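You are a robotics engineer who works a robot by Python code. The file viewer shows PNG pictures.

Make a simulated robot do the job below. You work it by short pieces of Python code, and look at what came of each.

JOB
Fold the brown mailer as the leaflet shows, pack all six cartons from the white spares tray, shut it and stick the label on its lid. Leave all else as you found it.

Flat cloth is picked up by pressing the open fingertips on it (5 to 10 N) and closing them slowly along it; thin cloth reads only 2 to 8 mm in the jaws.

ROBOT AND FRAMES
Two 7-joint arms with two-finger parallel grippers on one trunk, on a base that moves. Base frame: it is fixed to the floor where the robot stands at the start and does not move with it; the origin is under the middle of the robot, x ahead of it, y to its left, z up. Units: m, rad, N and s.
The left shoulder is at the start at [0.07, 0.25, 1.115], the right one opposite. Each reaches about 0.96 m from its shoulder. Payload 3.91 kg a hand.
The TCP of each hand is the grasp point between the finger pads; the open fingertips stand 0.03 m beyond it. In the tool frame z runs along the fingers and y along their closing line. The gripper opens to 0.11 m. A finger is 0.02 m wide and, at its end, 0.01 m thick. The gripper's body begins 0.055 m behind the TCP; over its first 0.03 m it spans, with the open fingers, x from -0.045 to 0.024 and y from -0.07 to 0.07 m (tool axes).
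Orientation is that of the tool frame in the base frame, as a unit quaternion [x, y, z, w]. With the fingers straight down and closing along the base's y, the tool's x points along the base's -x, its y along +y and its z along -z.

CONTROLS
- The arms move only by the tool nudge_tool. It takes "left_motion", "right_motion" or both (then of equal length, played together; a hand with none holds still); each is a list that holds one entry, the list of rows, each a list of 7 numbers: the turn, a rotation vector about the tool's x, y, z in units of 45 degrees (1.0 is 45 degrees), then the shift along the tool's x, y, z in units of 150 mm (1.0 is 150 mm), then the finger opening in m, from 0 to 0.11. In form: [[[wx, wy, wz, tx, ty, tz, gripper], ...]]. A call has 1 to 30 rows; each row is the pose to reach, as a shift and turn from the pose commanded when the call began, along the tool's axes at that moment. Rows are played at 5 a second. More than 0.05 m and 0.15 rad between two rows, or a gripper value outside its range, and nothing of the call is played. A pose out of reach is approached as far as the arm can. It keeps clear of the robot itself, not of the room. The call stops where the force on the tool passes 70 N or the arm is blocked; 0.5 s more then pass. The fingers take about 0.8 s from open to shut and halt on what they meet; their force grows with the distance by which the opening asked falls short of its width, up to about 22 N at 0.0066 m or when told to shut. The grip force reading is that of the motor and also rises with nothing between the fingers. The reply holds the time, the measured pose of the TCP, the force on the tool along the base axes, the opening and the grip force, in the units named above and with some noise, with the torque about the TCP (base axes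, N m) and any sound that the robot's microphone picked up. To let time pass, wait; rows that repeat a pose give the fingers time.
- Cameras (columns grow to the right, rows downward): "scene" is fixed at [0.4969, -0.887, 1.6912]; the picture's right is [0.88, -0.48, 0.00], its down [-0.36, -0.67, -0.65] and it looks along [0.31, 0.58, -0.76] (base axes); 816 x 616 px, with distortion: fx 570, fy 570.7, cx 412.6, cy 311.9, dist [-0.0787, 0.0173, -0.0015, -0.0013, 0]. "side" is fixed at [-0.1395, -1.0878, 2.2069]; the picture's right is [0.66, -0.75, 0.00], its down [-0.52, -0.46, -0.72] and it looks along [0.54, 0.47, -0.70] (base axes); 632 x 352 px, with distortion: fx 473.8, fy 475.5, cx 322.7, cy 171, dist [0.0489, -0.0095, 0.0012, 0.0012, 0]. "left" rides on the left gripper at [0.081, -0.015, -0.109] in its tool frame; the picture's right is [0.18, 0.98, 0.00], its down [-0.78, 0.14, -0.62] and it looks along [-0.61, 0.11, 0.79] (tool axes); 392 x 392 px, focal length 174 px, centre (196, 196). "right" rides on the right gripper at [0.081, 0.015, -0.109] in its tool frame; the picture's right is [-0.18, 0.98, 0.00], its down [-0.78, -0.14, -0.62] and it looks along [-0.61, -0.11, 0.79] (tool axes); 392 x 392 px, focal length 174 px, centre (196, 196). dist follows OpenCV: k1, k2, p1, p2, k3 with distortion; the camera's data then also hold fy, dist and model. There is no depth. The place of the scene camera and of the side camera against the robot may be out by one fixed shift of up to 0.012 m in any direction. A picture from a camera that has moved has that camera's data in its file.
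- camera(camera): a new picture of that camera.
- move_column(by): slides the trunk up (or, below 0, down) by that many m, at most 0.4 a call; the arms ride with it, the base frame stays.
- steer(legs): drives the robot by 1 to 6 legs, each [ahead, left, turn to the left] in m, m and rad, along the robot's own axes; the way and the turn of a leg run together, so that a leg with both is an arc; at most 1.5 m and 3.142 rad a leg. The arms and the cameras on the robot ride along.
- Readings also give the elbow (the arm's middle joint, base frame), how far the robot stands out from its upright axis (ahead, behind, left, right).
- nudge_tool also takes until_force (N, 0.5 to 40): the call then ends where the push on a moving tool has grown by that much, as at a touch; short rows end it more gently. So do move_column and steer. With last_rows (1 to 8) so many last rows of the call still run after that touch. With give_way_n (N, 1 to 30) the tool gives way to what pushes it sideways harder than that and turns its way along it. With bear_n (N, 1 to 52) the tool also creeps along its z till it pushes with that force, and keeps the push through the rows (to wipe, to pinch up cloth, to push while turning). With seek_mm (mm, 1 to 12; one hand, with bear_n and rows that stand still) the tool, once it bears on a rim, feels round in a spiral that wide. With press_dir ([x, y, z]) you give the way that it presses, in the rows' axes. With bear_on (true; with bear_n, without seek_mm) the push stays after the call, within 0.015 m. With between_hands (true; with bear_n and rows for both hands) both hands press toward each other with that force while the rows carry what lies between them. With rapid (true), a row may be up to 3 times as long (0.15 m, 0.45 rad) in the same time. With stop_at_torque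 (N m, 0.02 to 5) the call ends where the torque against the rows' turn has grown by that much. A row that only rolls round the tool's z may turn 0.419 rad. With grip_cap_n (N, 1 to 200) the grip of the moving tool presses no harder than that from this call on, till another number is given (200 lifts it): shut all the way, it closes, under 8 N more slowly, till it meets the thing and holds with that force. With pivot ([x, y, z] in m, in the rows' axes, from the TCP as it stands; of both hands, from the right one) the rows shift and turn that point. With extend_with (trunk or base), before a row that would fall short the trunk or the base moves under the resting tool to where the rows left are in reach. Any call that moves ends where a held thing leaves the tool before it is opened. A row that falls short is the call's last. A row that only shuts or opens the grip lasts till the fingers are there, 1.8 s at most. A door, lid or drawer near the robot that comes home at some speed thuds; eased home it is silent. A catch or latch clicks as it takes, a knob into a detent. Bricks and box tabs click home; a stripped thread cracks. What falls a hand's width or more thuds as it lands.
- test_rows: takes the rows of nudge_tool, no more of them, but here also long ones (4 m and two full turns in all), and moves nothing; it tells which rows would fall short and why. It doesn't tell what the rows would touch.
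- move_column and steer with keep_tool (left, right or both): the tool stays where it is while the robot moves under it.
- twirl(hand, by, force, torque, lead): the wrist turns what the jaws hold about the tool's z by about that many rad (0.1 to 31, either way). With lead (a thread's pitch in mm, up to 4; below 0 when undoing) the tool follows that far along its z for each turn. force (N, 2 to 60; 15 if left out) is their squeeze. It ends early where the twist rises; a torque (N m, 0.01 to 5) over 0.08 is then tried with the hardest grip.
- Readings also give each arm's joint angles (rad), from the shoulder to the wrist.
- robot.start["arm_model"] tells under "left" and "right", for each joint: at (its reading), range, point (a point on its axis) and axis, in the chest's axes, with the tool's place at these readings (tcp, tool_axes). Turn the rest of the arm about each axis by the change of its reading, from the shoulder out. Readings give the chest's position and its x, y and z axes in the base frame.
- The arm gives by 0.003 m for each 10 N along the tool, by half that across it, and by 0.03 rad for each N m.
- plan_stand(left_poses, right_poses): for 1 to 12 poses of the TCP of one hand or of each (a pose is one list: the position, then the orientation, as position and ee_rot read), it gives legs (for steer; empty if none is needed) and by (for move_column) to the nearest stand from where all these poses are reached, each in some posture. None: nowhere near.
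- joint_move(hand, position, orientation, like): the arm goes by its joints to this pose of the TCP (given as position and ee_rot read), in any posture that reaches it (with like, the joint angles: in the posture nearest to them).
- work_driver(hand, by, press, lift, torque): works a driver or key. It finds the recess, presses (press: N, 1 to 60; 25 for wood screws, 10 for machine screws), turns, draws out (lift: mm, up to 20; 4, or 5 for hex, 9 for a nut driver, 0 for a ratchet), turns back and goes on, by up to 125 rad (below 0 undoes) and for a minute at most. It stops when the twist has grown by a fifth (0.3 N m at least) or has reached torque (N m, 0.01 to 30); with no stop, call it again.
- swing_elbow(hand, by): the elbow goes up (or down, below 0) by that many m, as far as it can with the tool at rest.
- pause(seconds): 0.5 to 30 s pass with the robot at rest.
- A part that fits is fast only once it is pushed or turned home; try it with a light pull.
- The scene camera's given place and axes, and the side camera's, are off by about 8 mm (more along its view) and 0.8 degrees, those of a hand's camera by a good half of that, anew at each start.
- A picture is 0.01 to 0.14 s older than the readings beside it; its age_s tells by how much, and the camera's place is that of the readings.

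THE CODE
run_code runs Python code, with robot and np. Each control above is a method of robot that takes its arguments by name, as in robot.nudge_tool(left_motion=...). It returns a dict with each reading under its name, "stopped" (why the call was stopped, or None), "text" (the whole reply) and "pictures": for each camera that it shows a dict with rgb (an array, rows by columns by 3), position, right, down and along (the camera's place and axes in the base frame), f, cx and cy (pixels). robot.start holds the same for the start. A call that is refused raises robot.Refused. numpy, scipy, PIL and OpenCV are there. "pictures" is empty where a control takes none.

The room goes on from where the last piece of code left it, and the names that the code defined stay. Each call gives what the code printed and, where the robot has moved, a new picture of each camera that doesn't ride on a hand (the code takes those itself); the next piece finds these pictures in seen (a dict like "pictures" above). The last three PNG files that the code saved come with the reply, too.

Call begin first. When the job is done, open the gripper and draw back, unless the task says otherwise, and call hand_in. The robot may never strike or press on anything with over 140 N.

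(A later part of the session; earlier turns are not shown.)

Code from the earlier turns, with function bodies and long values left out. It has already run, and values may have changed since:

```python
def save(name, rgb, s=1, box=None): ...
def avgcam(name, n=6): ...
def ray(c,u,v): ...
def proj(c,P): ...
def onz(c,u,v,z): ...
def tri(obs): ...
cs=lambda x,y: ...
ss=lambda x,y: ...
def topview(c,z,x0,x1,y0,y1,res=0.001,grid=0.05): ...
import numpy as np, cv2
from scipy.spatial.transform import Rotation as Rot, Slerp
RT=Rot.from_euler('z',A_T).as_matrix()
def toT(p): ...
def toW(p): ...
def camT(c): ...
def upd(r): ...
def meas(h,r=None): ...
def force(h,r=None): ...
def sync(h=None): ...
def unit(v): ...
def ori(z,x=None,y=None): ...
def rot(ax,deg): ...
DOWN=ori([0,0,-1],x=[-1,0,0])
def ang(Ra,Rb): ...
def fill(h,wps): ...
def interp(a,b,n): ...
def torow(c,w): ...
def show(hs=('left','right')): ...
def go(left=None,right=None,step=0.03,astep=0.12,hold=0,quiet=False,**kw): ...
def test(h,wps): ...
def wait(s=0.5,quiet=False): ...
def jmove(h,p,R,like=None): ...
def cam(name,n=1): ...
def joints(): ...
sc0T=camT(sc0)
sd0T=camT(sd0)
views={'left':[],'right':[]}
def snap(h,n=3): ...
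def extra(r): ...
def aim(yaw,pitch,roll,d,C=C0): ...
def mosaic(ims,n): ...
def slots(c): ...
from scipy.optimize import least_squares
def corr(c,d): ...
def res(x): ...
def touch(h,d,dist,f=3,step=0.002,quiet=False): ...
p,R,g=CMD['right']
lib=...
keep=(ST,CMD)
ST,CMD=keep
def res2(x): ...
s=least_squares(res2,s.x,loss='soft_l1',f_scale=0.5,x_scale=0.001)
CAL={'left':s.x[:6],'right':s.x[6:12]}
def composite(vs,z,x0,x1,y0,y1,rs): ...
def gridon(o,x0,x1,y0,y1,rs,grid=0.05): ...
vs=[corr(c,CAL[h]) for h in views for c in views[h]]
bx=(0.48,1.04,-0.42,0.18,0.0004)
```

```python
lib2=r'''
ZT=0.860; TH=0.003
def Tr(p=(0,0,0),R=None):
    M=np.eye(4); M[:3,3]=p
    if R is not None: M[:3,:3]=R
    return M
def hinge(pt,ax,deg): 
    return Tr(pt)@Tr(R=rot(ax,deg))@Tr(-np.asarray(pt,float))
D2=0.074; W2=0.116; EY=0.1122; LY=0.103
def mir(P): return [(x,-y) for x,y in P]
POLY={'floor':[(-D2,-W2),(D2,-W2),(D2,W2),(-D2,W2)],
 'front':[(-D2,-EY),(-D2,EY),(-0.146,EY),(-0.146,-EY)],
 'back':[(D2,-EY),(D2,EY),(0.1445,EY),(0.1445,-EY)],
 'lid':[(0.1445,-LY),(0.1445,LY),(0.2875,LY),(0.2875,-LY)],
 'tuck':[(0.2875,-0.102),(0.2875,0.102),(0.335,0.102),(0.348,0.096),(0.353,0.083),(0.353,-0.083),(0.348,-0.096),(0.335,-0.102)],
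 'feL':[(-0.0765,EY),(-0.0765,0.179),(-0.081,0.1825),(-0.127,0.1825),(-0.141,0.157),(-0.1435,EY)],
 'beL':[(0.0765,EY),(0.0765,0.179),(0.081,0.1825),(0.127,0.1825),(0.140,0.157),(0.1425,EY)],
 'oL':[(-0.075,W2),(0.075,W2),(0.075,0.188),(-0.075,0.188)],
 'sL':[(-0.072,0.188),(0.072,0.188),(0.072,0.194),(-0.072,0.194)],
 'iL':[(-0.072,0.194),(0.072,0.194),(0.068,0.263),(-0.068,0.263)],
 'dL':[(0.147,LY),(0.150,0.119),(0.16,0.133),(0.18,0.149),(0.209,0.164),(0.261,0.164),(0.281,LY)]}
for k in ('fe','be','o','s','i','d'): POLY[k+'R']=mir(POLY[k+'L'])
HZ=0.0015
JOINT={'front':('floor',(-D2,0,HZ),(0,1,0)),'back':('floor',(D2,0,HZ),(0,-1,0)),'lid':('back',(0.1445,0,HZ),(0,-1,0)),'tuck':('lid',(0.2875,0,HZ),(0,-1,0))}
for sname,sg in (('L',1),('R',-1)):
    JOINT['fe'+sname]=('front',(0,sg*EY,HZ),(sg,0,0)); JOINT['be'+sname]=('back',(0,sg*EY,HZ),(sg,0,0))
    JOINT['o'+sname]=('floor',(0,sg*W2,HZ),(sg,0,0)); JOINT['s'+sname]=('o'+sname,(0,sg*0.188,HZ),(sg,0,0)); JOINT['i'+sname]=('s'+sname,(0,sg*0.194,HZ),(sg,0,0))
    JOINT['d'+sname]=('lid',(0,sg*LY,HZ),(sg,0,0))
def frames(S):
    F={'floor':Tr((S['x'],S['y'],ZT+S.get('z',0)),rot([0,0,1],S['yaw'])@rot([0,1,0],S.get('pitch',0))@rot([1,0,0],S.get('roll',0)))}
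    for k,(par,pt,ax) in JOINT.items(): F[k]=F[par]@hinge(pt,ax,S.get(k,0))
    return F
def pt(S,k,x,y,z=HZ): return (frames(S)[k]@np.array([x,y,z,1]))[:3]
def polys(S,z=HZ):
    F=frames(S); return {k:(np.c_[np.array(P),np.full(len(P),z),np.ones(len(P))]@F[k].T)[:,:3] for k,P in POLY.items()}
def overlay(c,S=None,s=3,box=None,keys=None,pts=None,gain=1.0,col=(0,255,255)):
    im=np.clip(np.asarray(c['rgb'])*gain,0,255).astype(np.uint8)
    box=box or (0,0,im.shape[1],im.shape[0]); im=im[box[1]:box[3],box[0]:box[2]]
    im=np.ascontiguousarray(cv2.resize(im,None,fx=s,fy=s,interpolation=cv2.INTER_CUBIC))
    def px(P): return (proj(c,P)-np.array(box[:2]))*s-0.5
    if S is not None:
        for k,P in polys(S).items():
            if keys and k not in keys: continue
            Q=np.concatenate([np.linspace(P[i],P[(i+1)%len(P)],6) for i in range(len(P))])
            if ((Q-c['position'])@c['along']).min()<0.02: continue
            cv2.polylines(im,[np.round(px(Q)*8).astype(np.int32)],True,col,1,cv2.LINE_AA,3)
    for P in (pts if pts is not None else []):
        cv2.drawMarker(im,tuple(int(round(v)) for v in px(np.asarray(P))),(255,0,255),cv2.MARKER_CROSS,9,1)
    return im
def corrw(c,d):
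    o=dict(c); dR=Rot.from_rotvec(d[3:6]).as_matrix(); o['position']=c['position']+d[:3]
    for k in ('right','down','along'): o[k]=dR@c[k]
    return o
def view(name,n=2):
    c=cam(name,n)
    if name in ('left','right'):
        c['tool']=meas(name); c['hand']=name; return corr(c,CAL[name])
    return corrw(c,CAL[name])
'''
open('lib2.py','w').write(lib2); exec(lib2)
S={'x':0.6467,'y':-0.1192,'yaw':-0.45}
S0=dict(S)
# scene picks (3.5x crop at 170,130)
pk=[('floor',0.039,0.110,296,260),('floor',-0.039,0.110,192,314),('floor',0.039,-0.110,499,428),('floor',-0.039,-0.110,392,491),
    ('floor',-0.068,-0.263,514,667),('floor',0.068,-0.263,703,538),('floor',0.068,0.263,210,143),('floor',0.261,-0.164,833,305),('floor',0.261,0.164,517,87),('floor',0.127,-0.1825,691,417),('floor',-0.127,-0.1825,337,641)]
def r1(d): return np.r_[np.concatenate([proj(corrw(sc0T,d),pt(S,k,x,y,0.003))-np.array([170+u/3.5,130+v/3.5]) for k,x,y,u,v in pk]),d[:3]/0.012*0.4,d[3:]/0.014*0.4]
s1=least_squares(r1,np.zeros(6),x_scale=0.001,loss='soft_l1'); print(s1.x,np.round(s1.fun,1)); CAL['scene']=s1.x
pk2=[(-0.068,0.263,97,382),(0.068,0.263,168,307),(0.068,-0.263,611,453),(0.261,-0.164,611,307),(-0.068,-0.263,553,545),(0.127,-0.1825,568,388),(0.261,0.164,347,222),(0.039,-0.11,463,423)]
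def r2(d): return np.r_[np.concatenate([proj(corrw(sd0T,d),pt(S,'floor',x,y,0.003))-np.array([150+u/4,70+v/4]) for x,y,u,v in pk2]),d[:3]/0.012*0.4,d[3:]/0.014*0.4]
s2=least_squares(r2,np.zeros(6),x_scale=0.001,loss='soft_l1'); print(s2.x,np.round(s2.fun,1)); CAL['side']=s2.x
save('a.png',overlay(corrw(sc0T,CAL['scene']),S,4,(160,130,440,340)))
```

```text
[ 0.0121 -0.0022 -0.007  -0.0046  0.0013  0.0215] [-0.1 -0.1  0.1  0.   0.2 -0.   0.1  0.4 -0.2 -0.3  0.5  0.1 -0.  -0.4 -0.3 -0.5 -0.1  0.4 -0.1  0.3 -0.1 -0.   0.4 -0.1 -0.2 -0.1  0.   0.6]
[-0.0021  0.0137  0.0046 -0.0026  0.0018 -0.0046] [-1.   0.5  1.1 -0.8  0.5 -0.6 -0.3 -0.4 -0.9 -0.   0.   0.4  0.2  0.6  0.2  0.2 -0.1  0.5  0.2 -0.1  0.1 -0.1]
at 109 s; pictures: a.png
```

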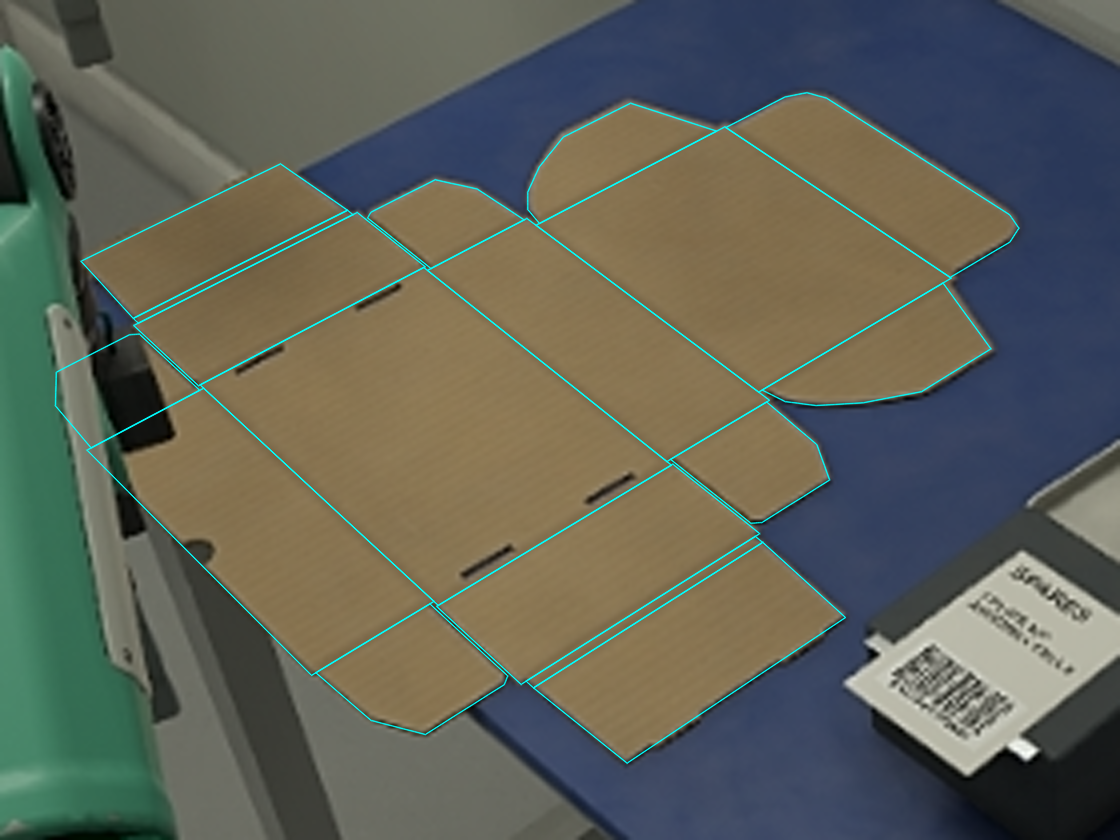

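```python
go(left=[([0.62,0.03,1.03],DOWN,0.05)],quiet=True)
w=[([0.60,-0.22,1.10],rot([1,0,0],85)@DOWN,0.11)]
print(test('right',w)); go(right=w); joints(); wait(0.5,True)
c1=view('right'); t1=meas('left')
go(left=[([0.62,0.03,1.03],rot([0,0,1],-90)@DOWN,0.05)],quiet=True); wait(0.5,True)
c2=view('right'); t2=meas('left')
def planeview(c,O,ex,ey,xr,yr,rs):
    xs=np.arange(xr[0],xr[1],rs); ys=np.arange(yr[0],yr[1],rs); X,Y=np.meshgrid(xs,ys)
    P=O+X[...,None]*ex+Y[...,None]*ey; uv=proj(c,P).astype(np.float32)
    o=np.ascontiguousarray(np.clip(cv2.remap(c['rgb'].astype(np.float32),uv[...,0]-0.5,uv[...,1]-0.5,cv2.INTER_CUBIC),0,255).astype(np.uint8))
    g=0.02
    for x in np.arange(np.ceil(xr[0]/g)*g,xr[1],g):
        cv2.putText(o,'%d'%round(x*1e3),(int((x-xr[0])/rs)-10,10),0,0.35,(255,255,0),1)
        for y in np.arange(np.ceil(yr[0]/g)*g,yr[1],g):
            cv2.drawMarker(o,(int(round((x-xr[0])/rs)),int(round((y-yr[0])/rs))),(255,255,0),cv2.MARKER_CROSS,3,1)
    for y in np.arange(np.ceil(yr[0]/g)*g,yr[1],g): cv2.putText(o,'%d'%round(y*1e3),(0,int((y-yr[0])/rs)+4),0,0.35,(255,255,0),1)
    return o
a=planeview(c1,t1[0],t1[1][:,0],t1[1][:,2],(-0.1,0.16),(-0.26,0.05),0.0004)
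b=planeview(c2,t2[0],t2[1][:,1],t2[1][:,2],(-0.13,0.13),(-0.26,0.05),0.0004)
save('a.png',np.hstack([a,b]))
```

```text
every row is in reach
r p [ 0.5989 -0.2232  1.1004] err mm [-1.1 -3.2  0.4] deg 0.7 F [0.8 0.1 0.4] w 0.1101 gf 0.1
l q [1.216, 0.644, -1.377, 1.805, 1.288, -1.613, 1.129] elbow [0.441 0.357 1.213]
r q [0.679, 0.819, -0.913, 1.777, -0.714, 0.843, -3.016] elbow [ 0.311 -0.65   1.113]
chest [ 0.061 -0.12   1.326] base [ 0.055 -0.119] head -0.2
at 117 s; pictures: scene, side, a.png
```

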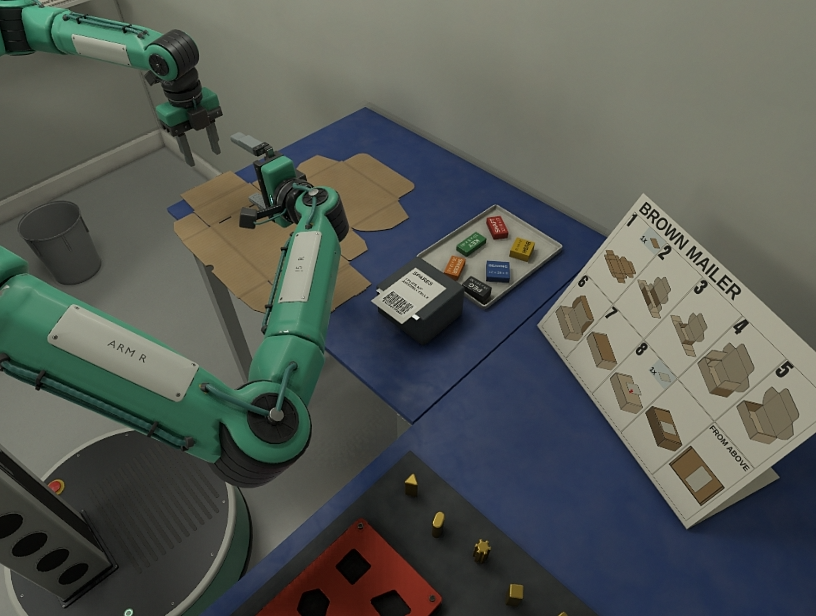

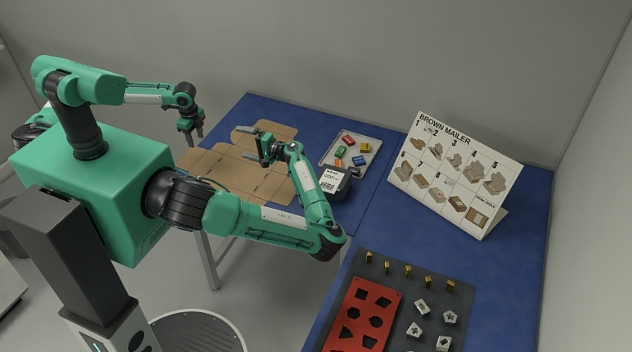

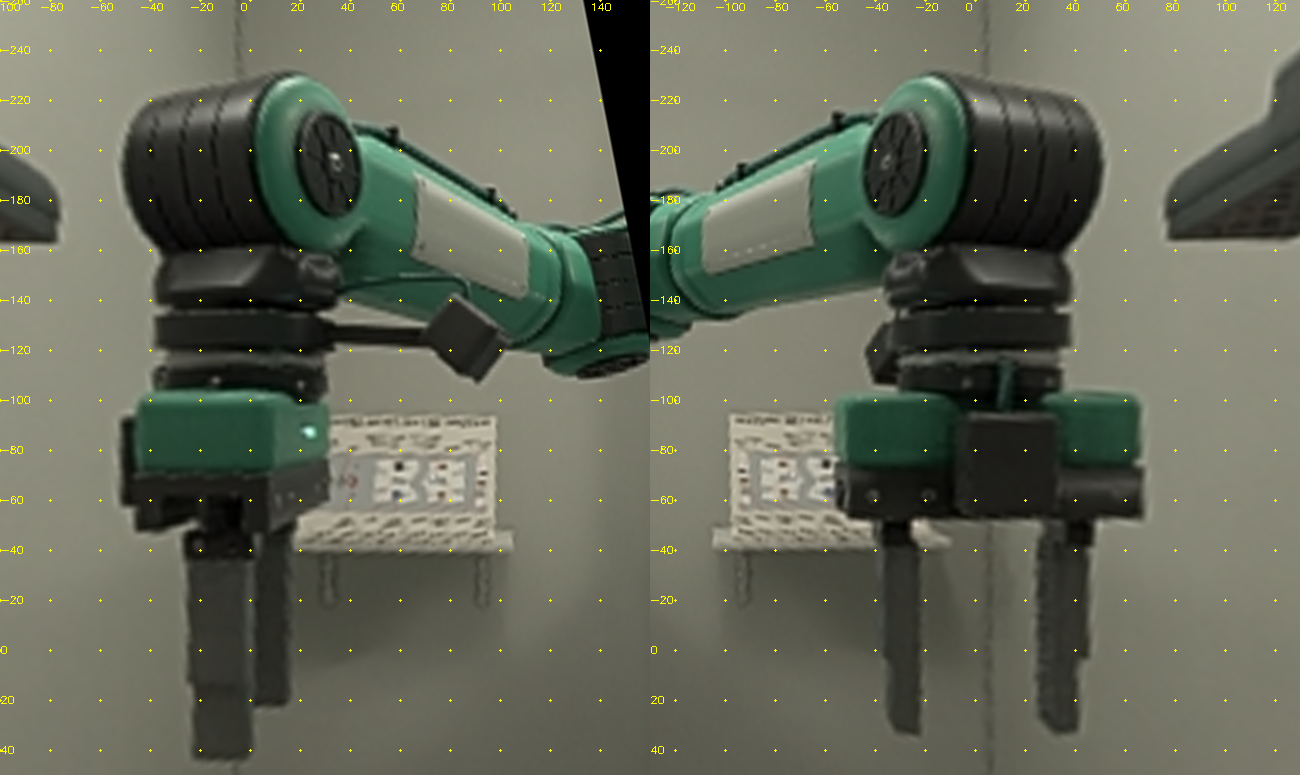

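```python
lib3=r'''
def gboxes(h,g):
    cy=-0.015 if h=='left' else 0.015; w=g/2
    return {'f+':((-0.01,w,0.005),(0.01,w+0.01,0.03)),'f-':((-0.01,-w-0.01,0.005),(0.01,-w,0.03)),
     'F+':((-0.011,w,-0.055),(0.011,w+0.014,0.005)),'F-':((-0.011,-w-0.014,-0.055),(0.011,-w,0.005)),
     'body':((-0.045,-max(0.057,w+0.016),-0.10),(0.024,max(0.057,w+0.016),-0.055)),
     'neck':((-0.038,-0.038,-0.16),(0.038,0.038,-0.10)),'ball':((-0.048,-0.048,-0.235),(0.048,0.048,-0.16)),
     'cam':((0.038,cy-0.017,-0.145),(0.107,cy+0.017,-0.106))}
def boxpts(lo,hi,d=0.008):
    ax=[np.linspace(lo[i],hi[i],max(2,int(np.ceil((hi[i]-lo[i])/d))+1)) for i in range(3)]
    G=np.stack(np.meshgrid(*ax,indexing='ij'),-1); m=np.ones(G.shape[:3],bool); m[1:-1,1:-1,1:-1]=False
    return G[m]
def sdbox(P,lo,hi):
    q=np.maximum(np.array(lo)-P,P-np.array(hi)); return np.linalg.norm(np.maximum(q,0),axis=-1)+np.minimum(q.max(-1),0)
def inpoly(P,Q):
    C=np.array(P,np.float32)*1000
    return np.array([cv2.pointPolygonTest(C,(float(a*1000),float(b*1000)),False)>=0 for a,b in Q])
PP={}
for k,P in POLY.items():
    P=np.array(P); g=np.stack(np.meshgrid(np.arange(P[:,0].min(),P[:,0].max(),0.005),np.arange(P[:,1].min(),P[:,1].max(),0.005)),-1).reshape(-1,2)
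    e=np.concatenate([np.linspace(P[i],P[(i+1)%len(P)],int(np.linalg.norm(P[i]-P[(i+1)%len(P)])/0.003)+2) for i in range(len(P))])
    q=np.r_[g[inpoly(P,g)],e]; PP[k]=np.c_[q,np.full(len(q),HZ),np.ones(len(q))]
ENV={'table':((0.532,-1.5,0.80),(1.18,0.135,ZT)),'disp':((0.64,-0.575,ZT),(0.81,-0.43,0.95)),'tray':((0.80,-0.60,ZT),(1.09,-0.385,0.895)),'wall':((1.17,-1.5,0),(1.3,1.5,2)),'leaflet':((0.78,-1.2,ZT),(1.15,-0.66,1.2))}
def clear(h,w,S=None,other=None,thr=0.008):
    p,R,g=w; out={}; B=gboxes(h,g)
    if S is not None:
        F=frames(S)
        for k in POLY:
            Q=((PP[k]@F[k].T)[:,:3]-p)@R
            for n,(lo,hi) in B.items():
                d=sdbox(Q,lo,hi).min()-TH/2
                if d<thr: out[n+'/'+k]=d
    for n,(lo,hi) in B.items():
        P=boxpts(lo,hi)@R.T+p
        for k,(l2,h2) in ENV.items():
            d=sdbox(P,l2,h2).min()
            if d<thr: out[n+'/'+k]=d
        if other is not None:
            Q=(P-other[0])@other[1]
            for k,(l2,h2) in gboxes('left' if h=='right' else 'right',other[2]).items():
                d=sdbox(Q,l2,h2).min()
                if d<thr+0.007: out[n+'/other.'+k]=d
    return out
def clearpath(h,ws,Ss=None,other=None,thr=0.008):
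    ws=fill(h,ws); out={}
    for i,w in enumerate(ws):
        Si=Ss[i] if isinstance(Ss,list) else Ss; o=other[i] if isinstance(other,list) else other
        for k,d in clear(h,w,Si,o,thr).items():
            if k not in out or d<out[k][0]: out[k]=(d,i)
    print(h,'clear:',', '.join('%s %.0f@%d'%(k,d*1e3,i) for k,(d,i) in out.items()))
def place(P,n,R,g=0.0,side=0):
    """TCP so that the finger tips touch the plane (P, outward normal n) at P"""
    ys=[-g/2-0.01,g/2+0.01] if side==0 else ([g/2,g/2+0.01] if side>0 else [-g/2-0.01,-g/2])
    m=R.T@(-unit(n)); k=lambda v: np.clip(v/0.15,-1,1)
    c=np.array([0.01*k(m[0]),np.mean(ys)+(ys[1]-ys[0])/2*k(m[1]),0.03])
    off=max(np.array([x,y,0.03])@m for x in (-0.01,0.01) for y in ys)-c@m
    return np.asarray(P)-R@c+unit(n)*off
def onface(S,k,x,y,R,g=0.0,side=0,gap=0.0,inner=False):
    F=frames(S)[k]; n=F[:3,2]*(1 if inner else -1); P=(F@np.array([x,y,TH if inner else 0,1]))[:3]+n*gap
    return (place(P,n,R,g,side),R,g)
def bx_(S,x,y,z=0): return pt(S,'floor',x,y,z)
def RB(S): return rot([0,0,1],S['yaw'])
def YAW(a): return rot([0,0,1],a)@DOWN
def press(h,depth=0.004):
    touch(h,[0,0,-1],0.025,2.5,0.0015,quiet=True)
    go(**{h:[(CMD[h][0]+[0,0,-depth],)]},step=0.002,hold=3)
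def touch(h,d,dist,f=3,step=0.002,quiet=False):
    p,R,g=CMD[h]
    return go(**{h:[(p+unit(d)*dist,R,g)]},step=step,until_force=f,quiet=quiet)
'''
open('lib3.py','w').write(lib3); exec(lib3)
hold=(bx_(S,0.03,0.065,0.033),YAW(-90),0.03)
ths=[0,10,20,30,45,60,75,90,105,120,135]
def fw(th,gap=0):
    R=rot([0,1,0],-90+max(0,th-25)*0.55)@DOWN
    return onface(dict(S,front=th),'front',-D2-0.052,-0.055,R,gap=gap)
ws=[fw(t) for t in ths]
clearpath('right',ws,[dict(S,front=t) for t in ths],hold)
clearpath('left',[hold]*len(ths),[dict(S,front=t) for t in ths])
pre=fw(0,0.015); pre0=(pre[0]+[-0.06,0,0],pre[1],0.0)
path=[([0.50,-0.25,1.05],rot([0,1,0],-30)@DOWN,0.0),([0.44,-0.2,0.93],rot([0,1,0],-80)@DOWN,0.0),pre0,pre]
print(pre0[0]); print(test('right',path+ws))
```

```text
right clear: f+/front -0@0, f-/front -0@0, F+/front 4@0, F-/front 3@0
left clear: f+/floor 0@0, f-/floor 0@0, f+/table 3@0, f-/table 3@0
[ 0.4303 -0.1732  0.835 ]
right hand would fall short: row 2, 3, 4, 5, 6, 7, 8, 9, 10, 11 (row 2: joint 3, 5 at its end (1 is at the shoulder); short by 0.077 m and 0.524 rad; another posture of the arm reaches the last pose; with extend_with the robot looks for a place from which the rows are in reach)
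at 117 s; pictures: scene, side
```

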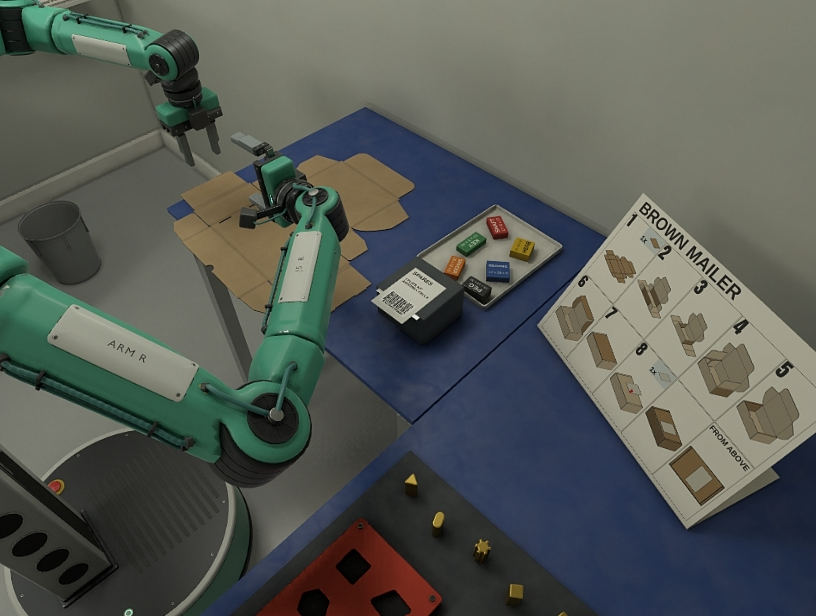

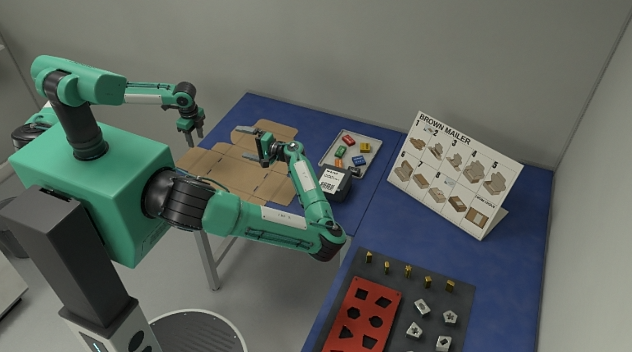

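```python
lib4=r'''
AM=robot.start['arm_model']
def chest():
    r=ST['last']; return toT(r['chest position']), RT.T@np.array(r['chest axes']).T
def fk(h,q,ch=None):
    m=AM[h]; cp,cR=ch or chest(); M=Tr(cp,cR); pts=[];axs=[]
    for i in range(7):
        p=np.array(m['point'][i]); a=unit(m['axis'][i])
        pts.append(M[:3,:3]@p+M[:3,3]); axs.append(M[:3,:3]@a)
        M=M@hinge(p,a,np.degrees(q[i]-m['at'][i]))
    return M[:3,:3]@np.array(m['tcp'])+M[:3,3], M[:3,:3]@np.array(m['tool_axes']).T, np.array(pts), np.array(axs)
def ik(h,p,R,q0,ch=None,it=30,ez=None):
    q=np.array(q0,float); rg=np.array(AM[h]['range'])
    for _ in range(it):
        P,RR,pts,axs=fk(h,q,ch); e=np.r_[p-P,0.3*Rot.from_matrix(R@RR.T).as_rotvec()]
        J=np.r_[np.cross(axs,P-pts).T,0.3*axs.T]
        if ez is not None:
            je=np.cross(axs,pts[3]-pts)[:,2]*(np.arange(7)<3); J=np.r_[J,0.1*je[None]]; e=np.r_[e,0.1*(ez-pts[3][2])]
        if np.linalg.norm(e)<2e-4: break
        dq=J.T@np.linalg.solve(J@J.T+1e-5*np.eye(len(e)),e); q+=dq*min(1,0.4/np.abs(dq).max())
    return q,np.linalg.norm(e[:6]),pts
def qnow(h): return np.array(ST['last'][h+'_joint angles'])
def armpath(h,ws,q0=None,ch=None,ez=None,every=1):
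    ws=fill(h,ws); q=qnow(h) if q0 is None else q0; prev=fk(h,q,ch)[:2]+(0,); rg=np.array(AM[h]['range'])
    for i,w in enumerate(ws):
        n=max(1,int(np.ceil(max(np.linalg.norm(w[0]-prev[0])/0.04,ang(w[1],prev[1])/0.15))))
        for x in interp(prev,w,n): q,e,pts=ik(h,x[0],x[1],q,ch,ez=ez)
        prev=w; bad=[j+1 for j in range(7) if not rg[j,0]+0.05<q[j]<rg[j,1]-0.05]
        if i%every==0 or bad or i==len(ws)-1: print(i,np.round(q,2),'elb',np.round(pts[3],2),'e%.3f'%e if e>0.001 else '',bad or '')
    return q
'''
open('lib4.py','w').write(lib4); exec(lib4)
for h in ('left','right'):
    P,RR,pts,axs=fk(h,qnow(h)); print(P-meas(h)[0],np.degrees(ang(RR,meas(h)[1])))
for yaw,p0 in ((0,-50),(30,-50),(30,-70),(50,-85)):
    print(yaw,p0)
    R0=rot([0,0,1],yaw)@rot([0,1,0],p0)@DOWN
    armpath('right',[([0.55,-0.25,1.05],DOWN),([0.48,-0.19,0.86],R0)])
```

```text
[-0.0027 -0.0001  0.0032] 0.34459373812630884
[-0.0035 -0.0016  0.0008] 0.2446718681074392
0 -50
0 [ 1.41  0.67 -1.62  2.   -1.75  1.49 -1.8 ] elb [ 0.45 -0.6   1.27]  
1 [ 0.99  0.43 -2.07  2.03 -3.24  1.59 -1.12] elb [ 0.43 -0.52  1.11]  [5]
30 -50
0 [ 1.41  0.67 -1.62  2.   -1.75  1.49 -1.8 ] elb [ 0.45 -0.6   1.27]  
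1 [ 0.9   0.67 -1.95  2.07 -3.42  1.03 -1.56] elb [ 0.38 -0.61  1.12]  [5]
30 -70
0 [ 1.41  0.67 -1.62  2.   -1.75  1.49 -1.8 ] elb [ 0.45 -0.6   1.27]  
1 [ 0.76  0.69 -1.94  1.97 -3.99  1.04 -1.28] elb [ 0.34 -0.61  1.09]  [5]
50 -85
0 [ 1.41  0.67 -1.62  2.   -1.75  1.49 -1.8 ] elb [ 0.45 -0.6   1.27]  
1 [ 0.4   0.78 -1.47  1.81 -4.93  0.5  -0.72] elb [ 0.24 -0.64  1.05]  [5]
at 117 s; pictures: none, as the robot has not moved
```

```python
go(right=[([0.55,-0.28,1.15],DOWN,0.0)],left=[([0.62,0.03,1.15],YAW(-90),0.03)],quiet=True)
r=upd(robot.move_column(by=-0.15)); sync(); joints(); show()
def edgepose(S,th,R,y,dep=0.015,gap=0.0):
    # the finger's upper side carries the wall's free edge, dep from the tip
    E=pt(dict(S,front=th),'front',-0.146,y,0.0)
    return (E-R@np.array([-0.011-gap,0,0.03-dep]),R,0.0)
for yaw,p0 in ((20,-50),(35,-55),(45,-60)):
    R0=rot([0,0,1],yaw)@rot([0,1,0],p0)@DOWN
    w=edgepose(S,0,R0,-0.055); print(yaw,p0,w[0]); armpath('right',[w]); print(test('right',[w])[:150])
```

```text
l q [1.461, 0.658, -1.396, 1.838, 1.515, -1.696, -0.398] elbow [0.452 0.361 1.147]
r q [1.447, 0.764, -1.395, 2.075, -1.614, 1.682, -1.847] elbow [ 0.425 -0.632  1.149]
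chest [ 0.06  -0.118  1.181] base [ 0.055 -0.119] head -0.2
l p [0.6193 0.0293 1.0012] err mm [0. 0. 0.] deg 0.0 F [-0.1  0.3  0. ] w 0.0300 gf 0.0
r p [ 0.5482 -0.2825  0.9996] err mm [0. 0. 0.] deg 0.0 F [-0.1 -0.5  0.3] w 0.0000 gf 17.1
20 -50 [ 0.4828 -0.1794  0.8612]
0 [ 1.09  0.63 -1.82  2.37 -3.1   1.44 -1.59] elb [ 0.42 -0.59  1.02]  [5]
right hand would fall short: row 1 (row 1: joint 5 at its end (1 is at the shoulder); short by 0.023 m and 0.122 rad; another posture of the arm reach
35 -55 [ 0.485  -0.1837  0.8596]
0 [ 0.97  0.79 -1.72  2.37 -3.2   1.08 -1.84] elb [ 0.37 -0.64  1.01]  [5]
right hand would fall short: row 1 (row 1: joint 5 at its end (1 is at the shoulder); short by 0.031 m and 0.192 rad; another posture of the arm reach
45 -60 [ 0.4872 -0.1861  0.858 ]
0 [ 0.87  0.89 -1.62  2.33 -3.23  0.79 -1.98] elb [ 0.33 -0.67  1.01]  [5]
every row is in reach
at 123 s; pictures: scene, side
```

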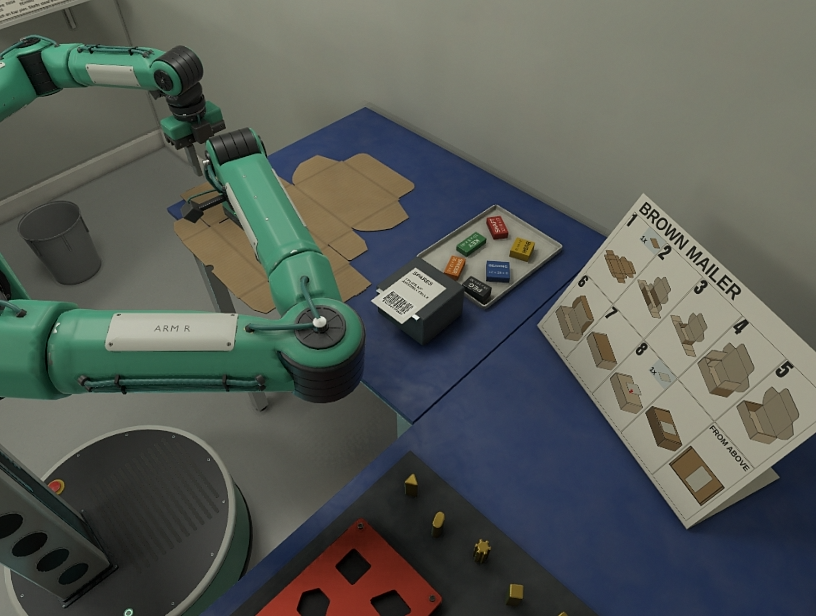

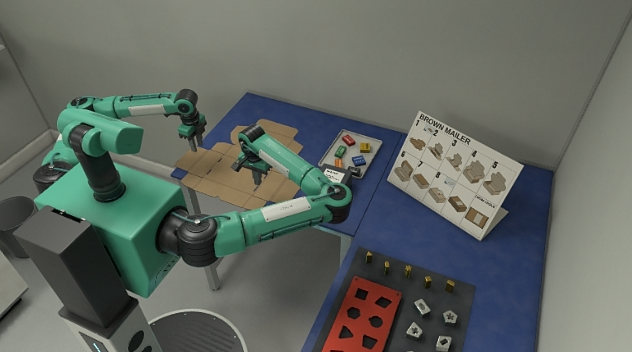

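```python
go(right=[([0.62,-0.25,1.0],DOWN,0.0)],left=[([0.70,0.03,1.0],YAW(-90),0.03)],quiet=True)
r=upd(robot.steer(legs=[[-0.12,0,0]])); sync(); joints(); show()
hold=(bx_(S,0.03,0.065,0.033),YAW(-90),0.03)
armpath('left',[hold])
def fw(th,gap=0):
    R=rot([0,0,1],30)@rot([0,1,0],-55+min(th,90)*0.2)@DOWN
    a=edgepose(S,th,R,-0.05,0.02,gap)
    b=onface(dict(S,front=th),'front',-D2-0.055,-0.05,R,gap=gap)
    n=-frames(dict(S,front=th))['front'][:3,2]
    return a if R[:,2]@(-n)<0 else b
ths=[0,10,20,30,40,50,60,75,90,105,120,135]
ws=[fw(t) for t in ths]
for t,w in zip(ths,ws): print(t,w[0])
clearpath('right',ws,[dict(S,front=t) for t in ths],hold)
armpath('right',ws,every=4); print(test('right',ws))
```

```text
l q [1.47, 0.555, -1.395, 1.552, 1.475, -1.688, -0.585] elbow [0.358 0.324 1.148]
r q [1.463, 0.613, -1.403, 1.812, -1.63, 1.695, -1.957] elbow [ 0.34  -0.585  1.147]
chest [-0.058 -0.118  1.181] base [-0.064 -0.118] head -0.4
l p [0.5822 0.0269 0.998 ] err mm [0. 0. 0.] deg 0.0 F [-0.2 -0.1 -0.4] w 0.0300 gf 0.1
r p [ 0.5024 -0.2518  0.9989] err mm [0. 0. 0.] deg 0.0 F [-0.1 -0.6 -0.5] w 0.0000 gf 17.0
0 [ 1.38  0.2  -1.47  0.96  1.38 -1.52 -0.8 ] elb [0.4  0.19 1.11]  
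0 [ 0.4878 -0.1753  0.8567]
10 [ 0.4885 -0.1754  0.8698]
20 [ 0.4914 -0.1754  0.8825]
30 [ 0.4964 -0.1755  0.8945]
40 [ 0.5034 -0.1756  0.9054]
50 [ 0.5063 -0.1738  0.9168]
60 [ 0.5145 -0.1736  0.9235]
75 [ 0.5283 -0.1733  0.9308]
90 [ 0.5433 -0.173   0.9344]
105 [ 0.5575 -0.1731  0.933 ]
120 [ 0.571  -0.1732  0.9278]
135 [ 0.5864 -0.1709  0.9232]
right clear: f+/front 1@0, f-/front -2@4, F+/front 2@0, F-/front -3@0
0 [ 1.05  0.7  -1.61  2.08 -3.01  0.95 -1.89] elb [ 0.28 -0.61  1.02]  [5]
1 [ 1.1   0.7  -1.61  2.1  -2.92  0.98 -1.92] elb [ 0.29 -0.61  1.03]  [5]
2 [ 1.14  0.69 -1.61  2.1  -2.83  1.01 -1.94] elb [ 0.3  -0.61  1.05]  [5]
4 [ 1.23  0.68 -1.6   2.09 -2.65  1.04 -2.01] elb [ 0.31 -0.61  1.07]  
8 [ 1.38  0.61 -1.59  1.94 -2.28  1.08 -2.19] elb [ 0.34 -0.58  1.11]  
11 [ 1.37  0.57 -1.6   1.79 -2.24  1.02 -2.27] elb [ 0.35 -0.57  1.11]  
right hand would fall short: row 1 (row 1: joint 5 at its end (1 is at the shoulder); short by 0.012 m and 0.087 rad; another posture of the arm reaches the last pose; with extend_with the robot looks for a place from which the rows are in reach)
at 126 s; pictures: scene, side
```

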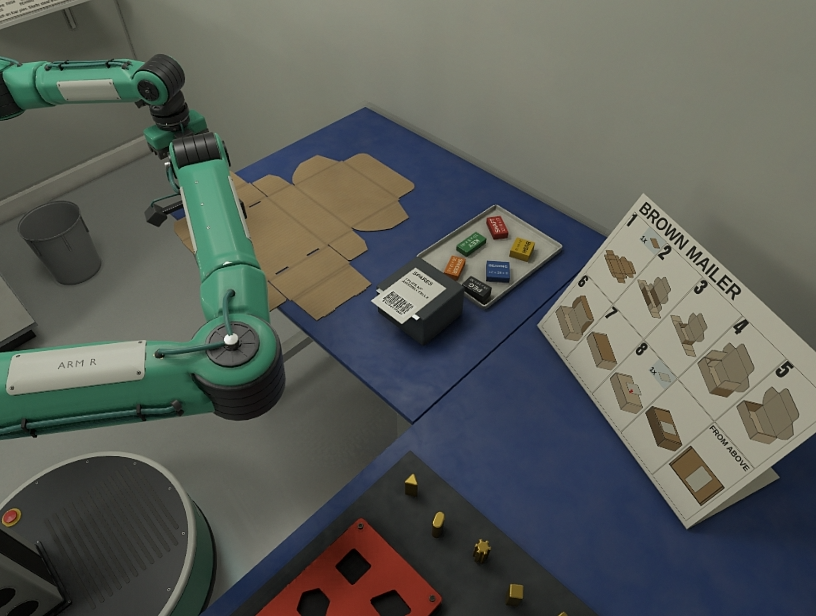

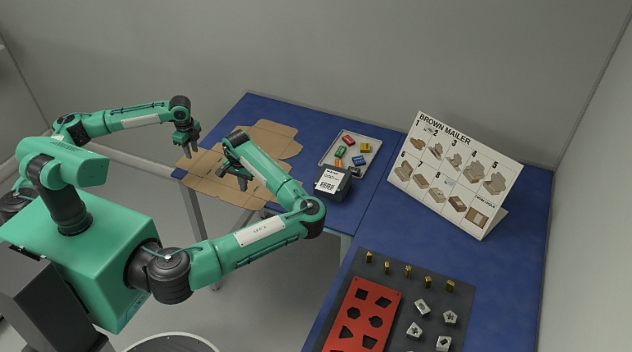

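```python
go(right=[([0.47,-0.22,1.06],DOWN,0.0)],left=[([0.66,-0.03,1.04],YAW(-90),0.03)],quiet=True)
r=upd(robot.move_column(by=-0.07)); sync()
def fw(th,gap=0):
    R=rot([0,0,1],35)@rot([0,1,0],-50+min(th,90)*0.15)@DOWN
    a=edgepose(S,th,R,-0.05,0.02,gap+0.003)
    b=onface(dict(S,front=th),'front',-D2-0.055,-0.05,R,gap=gap)
    n=-frames(dict(S,front=th))['front'][:3,2]
    return a if R[:,2]@(-n)<0 else b
ws=[fw(t) for t in ths]
pre=(ws[0][0]+[-0.025,0,0],ws[0][1],0.0); pre0=(pre[0]+[0,0,0.07],pre[1],0.0)
clearpath('right',[pre0,pre],S)
clearpath('right',ws,[dict(S,front=t) for t in ths],hold)
armpath('right',[pre0,pre]+ws,every=4); print(test('right',[pre0,pre]+ws))
go(left=[(hold[0]+[0,0,0.03],hold[1],0.03),(hold[0]+[0,0,0.01],)],quiet=True); press('left',0.004); joints()
```

```text
right clear: 
right clear: f+/front 3@0, f-/front -1@5, F+/front 3@0, F-/front -3@3
0 [ 1.32  0.75 -1.51  2.28 -2.51  1.1  -2.07] elb [ 0.3  -0.63  1.04]  
4 [ 1.29  0.72 -1.56  2.15 -2.51  1.03 -2.12] elb [ 0.3  -0.62  1.03]  
8 [ 1.43  0.68 -1.53  2.07 -2.23  1.09 -2.24] elb [ 0.32 -0.61  1.07]  
12 [ 1.47  0.61 -1.53  1.86 -2.06  1.08 -2.41] elb [ 0.34 -0.58  1.08]  
13 [ 1.47  0.59 -1.53  1.8  -2.05  1.06 -2.44] elb [ 0.35 -0.58  1.08]  
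every row is in reach
  STOPPED stopped in row 9 (left hand): the force on the tool changed by as much as was asked; the c
l p [ 0.6778 -0.0547  0.8933] err mm [-0.1 -0.1  3.9] deg 0.1 F [0.3 1.1 6.2] w 0.0301 gf 0.1
l q [1.461, 0.216, -1.421, 1.018, 1.41, -1.62, -0.77] elbow [0.4   0.195 1.07 ]
r q [1.573, 0.56, -1.386, 1.876, -1.518, 1.752, -1.826] elbow [ 0.353 -0.567  1.119]
chest [-0.06  -0.119  1.111] base [-0.063 -0.118] head -0.4
at 134 s; pictures: scene, side
```

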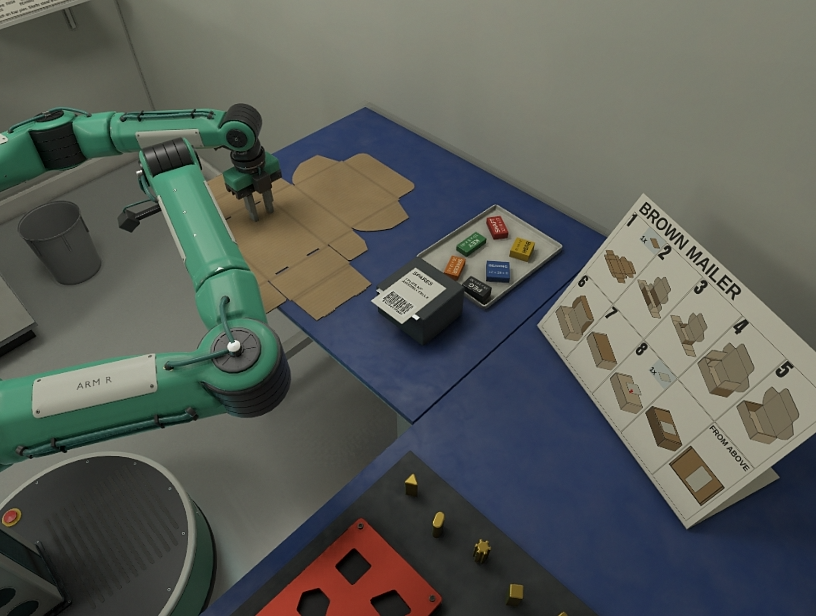

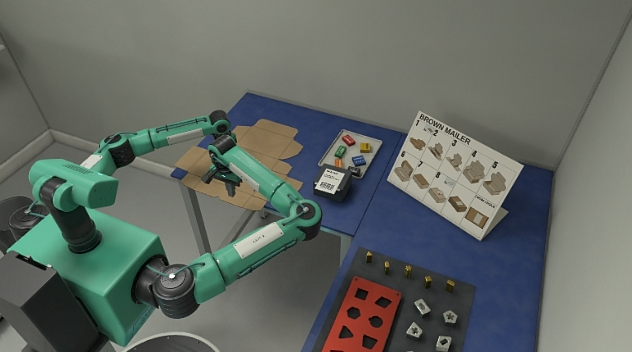

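```python
go(left=[(CMD['left'][0]+[0,0,-0.003],)],hold=3)
go(right=[pre0,pre],quiet=True); joints()
go(right=[ws[0]],step=0.01,hold=3)
for w in ws[1:7]:
    go(right=[w],step=0.008,hold=3)
show(['left'])
def pics(names=('left','right'),S_=None,s=2,keys=None):
    cs_=[view(n) for n in names]
    save('a.png',np.hstack([overlay(c,S_,s,(0,0,392,260),keys) for c in cs_])); return cs_
pics(S_=dict(S,front=60));
```

```text
l p [ 0.6779 -0.0546  0.8933] err mm [-0.1  0.   6.9] deg 0.1 F [-1.3  1.  11.4] w 0.0301 gf 0.1
l q [1.461, 0.215, -1.419, 1.011, 1.41, -1.62, -0.775] elbow [0.399 0.194 1.071]
r q [1.183, 0.744, -1.559, 2.231, -2.702, 1.04, -2.046] elbow [ 0.289 -0.629  0.997]
chest [-0.062 -0.119  1.111] base [-0.063 -0.118] head -0.4
r p [ 0.4867 -0.1773  0.8551] err mm [ 0.1  0.4 -0.6] deg 0.2 F [-0.2  0.1 -0.1] w 0.0000 gf 17.2
r p [ 0.4886 -0.1779  0.8662] err mm [ 1.2 -0.3 -2.5] deg 0.4 F [-0.6  0.1 -1.8] w 0.0000 gf 17.1
r p [ 0.491  -0.1801  0.8792] err mm [ 0.7 -2.4 -2.1] deg 0.3 F [-1.9 -1.3 -3.1] w 0.0000 gf 17.2
r p [ 0.4951 -0.179   0.8922] err mm [-0.2 -1.1 -1. ] deg 0.1 F [-2.7 -2.  -3.7] w 0.0000 gf 17.7
r p [ 0.5018 -0.1778  0.9025] err mm [-0.5  0.2 -1.6] deg 0.2 F [-3.9 -2.8 -2.4] w 0.0000 gf 17.1
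r p [ 0.51   -0.1784  0.9122] err mm [-0.9 -0.4 -1.4] deg 0.4 F [-3.6 -2.3 -2.1] w 0.0000 gf 17.2
r p [ 0.5163 -0.1769  0.9234] err mm [ 0.9 -1.1 -1.1] deg 0.3 F [-2.3 -3.2 -4.6] w 0.0000 gf 17.4
l p [ 0.6784 -0.0535  0.8931] err mm [0.4 1.1 6.7] deg 0.2 F [ 1.4  2.4 14.6] w 0.0294 gf 0.1
at 146 s; pictures: scene, side, a.png
```

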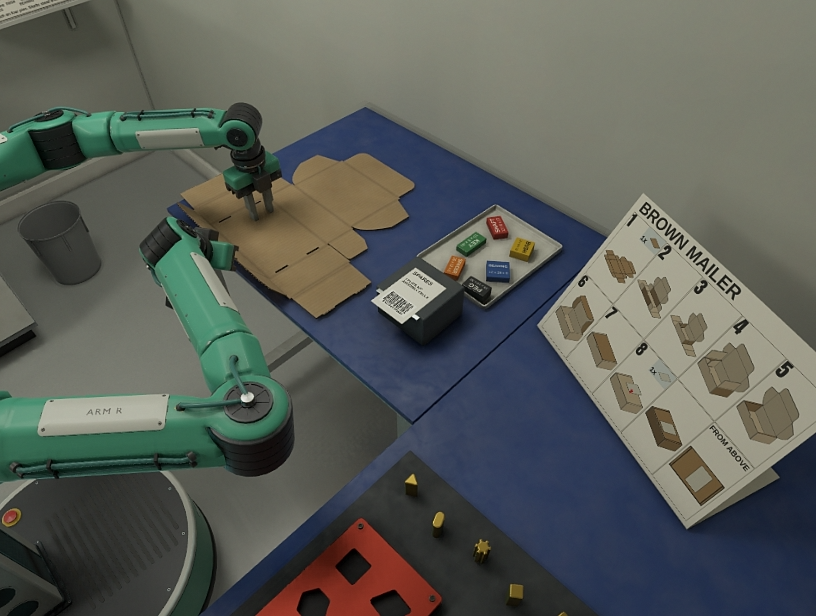

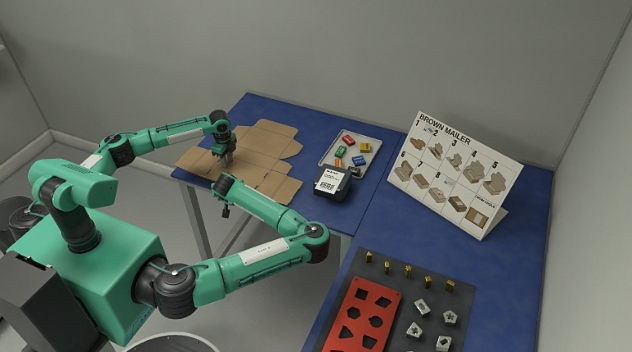

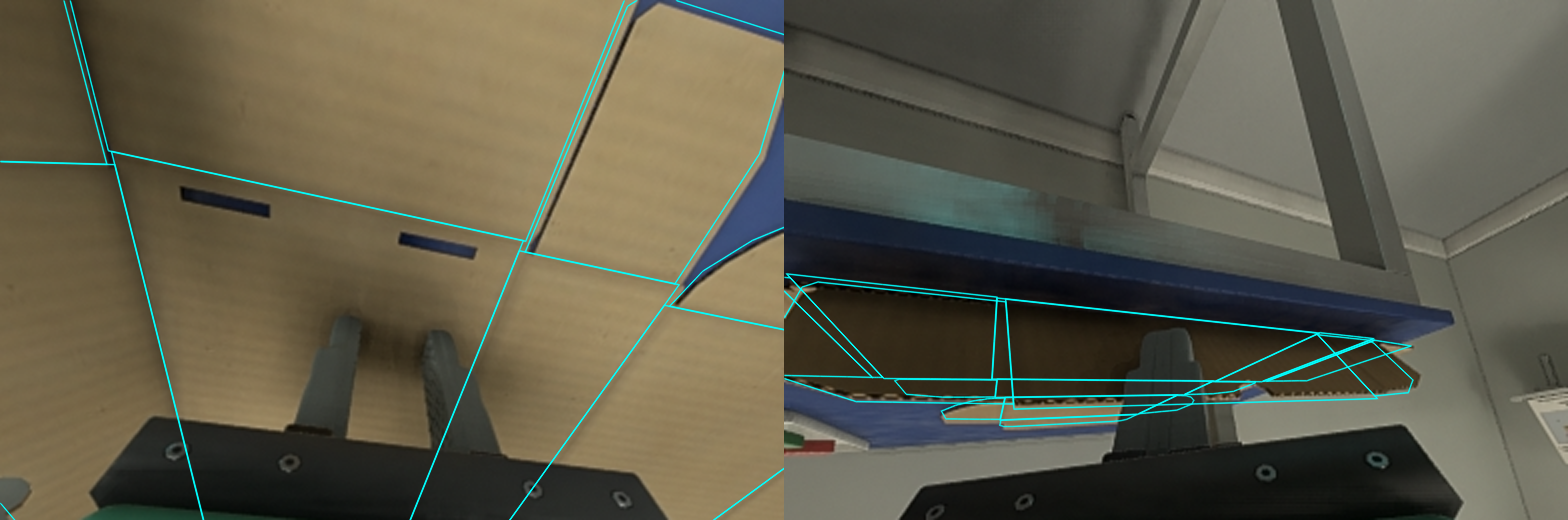

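```python
for w in ws[7:11]:
    go(right=[w],step=0.008,hold=3)
show(['left'])
c0=view('left'); 
for w in ws[9:6:-1]:
    go(right=[w],step=0.008,hold=3)
go(right=[(ws[7][0]+[-0.04,0,0.02],)],step=0.01,hold=3)
cs_=pics(S_=dict(S,front=90),keys=['floor','front','feL','feR'])
save('b.png',np.hstack([overlay(c0,dict(S,front=120),2,(0,0,392,260),['floor','front','feL','feR']),overlay(view('scene'),dict(S,front=90),520/210,(160,130,440,340),['floor','front','feL','feR'])]))
```

```text
r p [ 0.5284 -0.1761  0.9298] err mm [-0.7 -0.5 -1.6] deg 0.7 F [-3.9 -3.8 -4.2] w 0.0000 gf 17.3
r p [ 0.5424 -0.1754  0.9327] err mm [-1.5 -0.2 -2. ] deg 0.6 F [-3.8 -2.1 -3.6] w 0.0000 gf 17.1
r p [ 0.5574 -0.1765  0.9328] err mm [-0.8 -1.1 -0.4] deg 0.4 F [-4.  -2.7 -1.3] w 0.0000 gf 17.3
r p [ 0.5694 -0.1757  0.9283] err mm [-2.1 -0.2  0.3] deg 0.3 F [-4.  -1.8  1. ] w 0.0000 gf 17.2
l p [ 0.6785 -0.0551  0.8926] err mm [ 0.6 -0.5  6.2] deg 0.2 F [ 3.4  0.5 12. ] w 0.0295 gf 0.1
r p [ 0.5578 -0.175   0.9318] err mm [-0.4  0.3 -1.4] deg 0.4 F [-2.3 -1.4 -0.3] w 0.0000 gf 16.9
r p [ 0.5433 -0.1741  0.9332] err mm [-0.5  1.2 -1.5] deg 0.3 F [-1.2  0.  -0.4] w 0.0000 gf 17.4
r p [ 0.5285 -0.175   0.9312] err mm [-0.6  0.6 -0.2] deg 0.2 F [ 0.  -0.1  0.1] w 0.0000 gf 16.8
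r p [ 0.4896 -0.1751  0.9519] err mm [0.5 0.5 0.5] deg 0.2 F [-0.1  0.   0.1] w 0.0000 gf 17.4
at 156 s; pictures: scene, side, a.png, b.png
```

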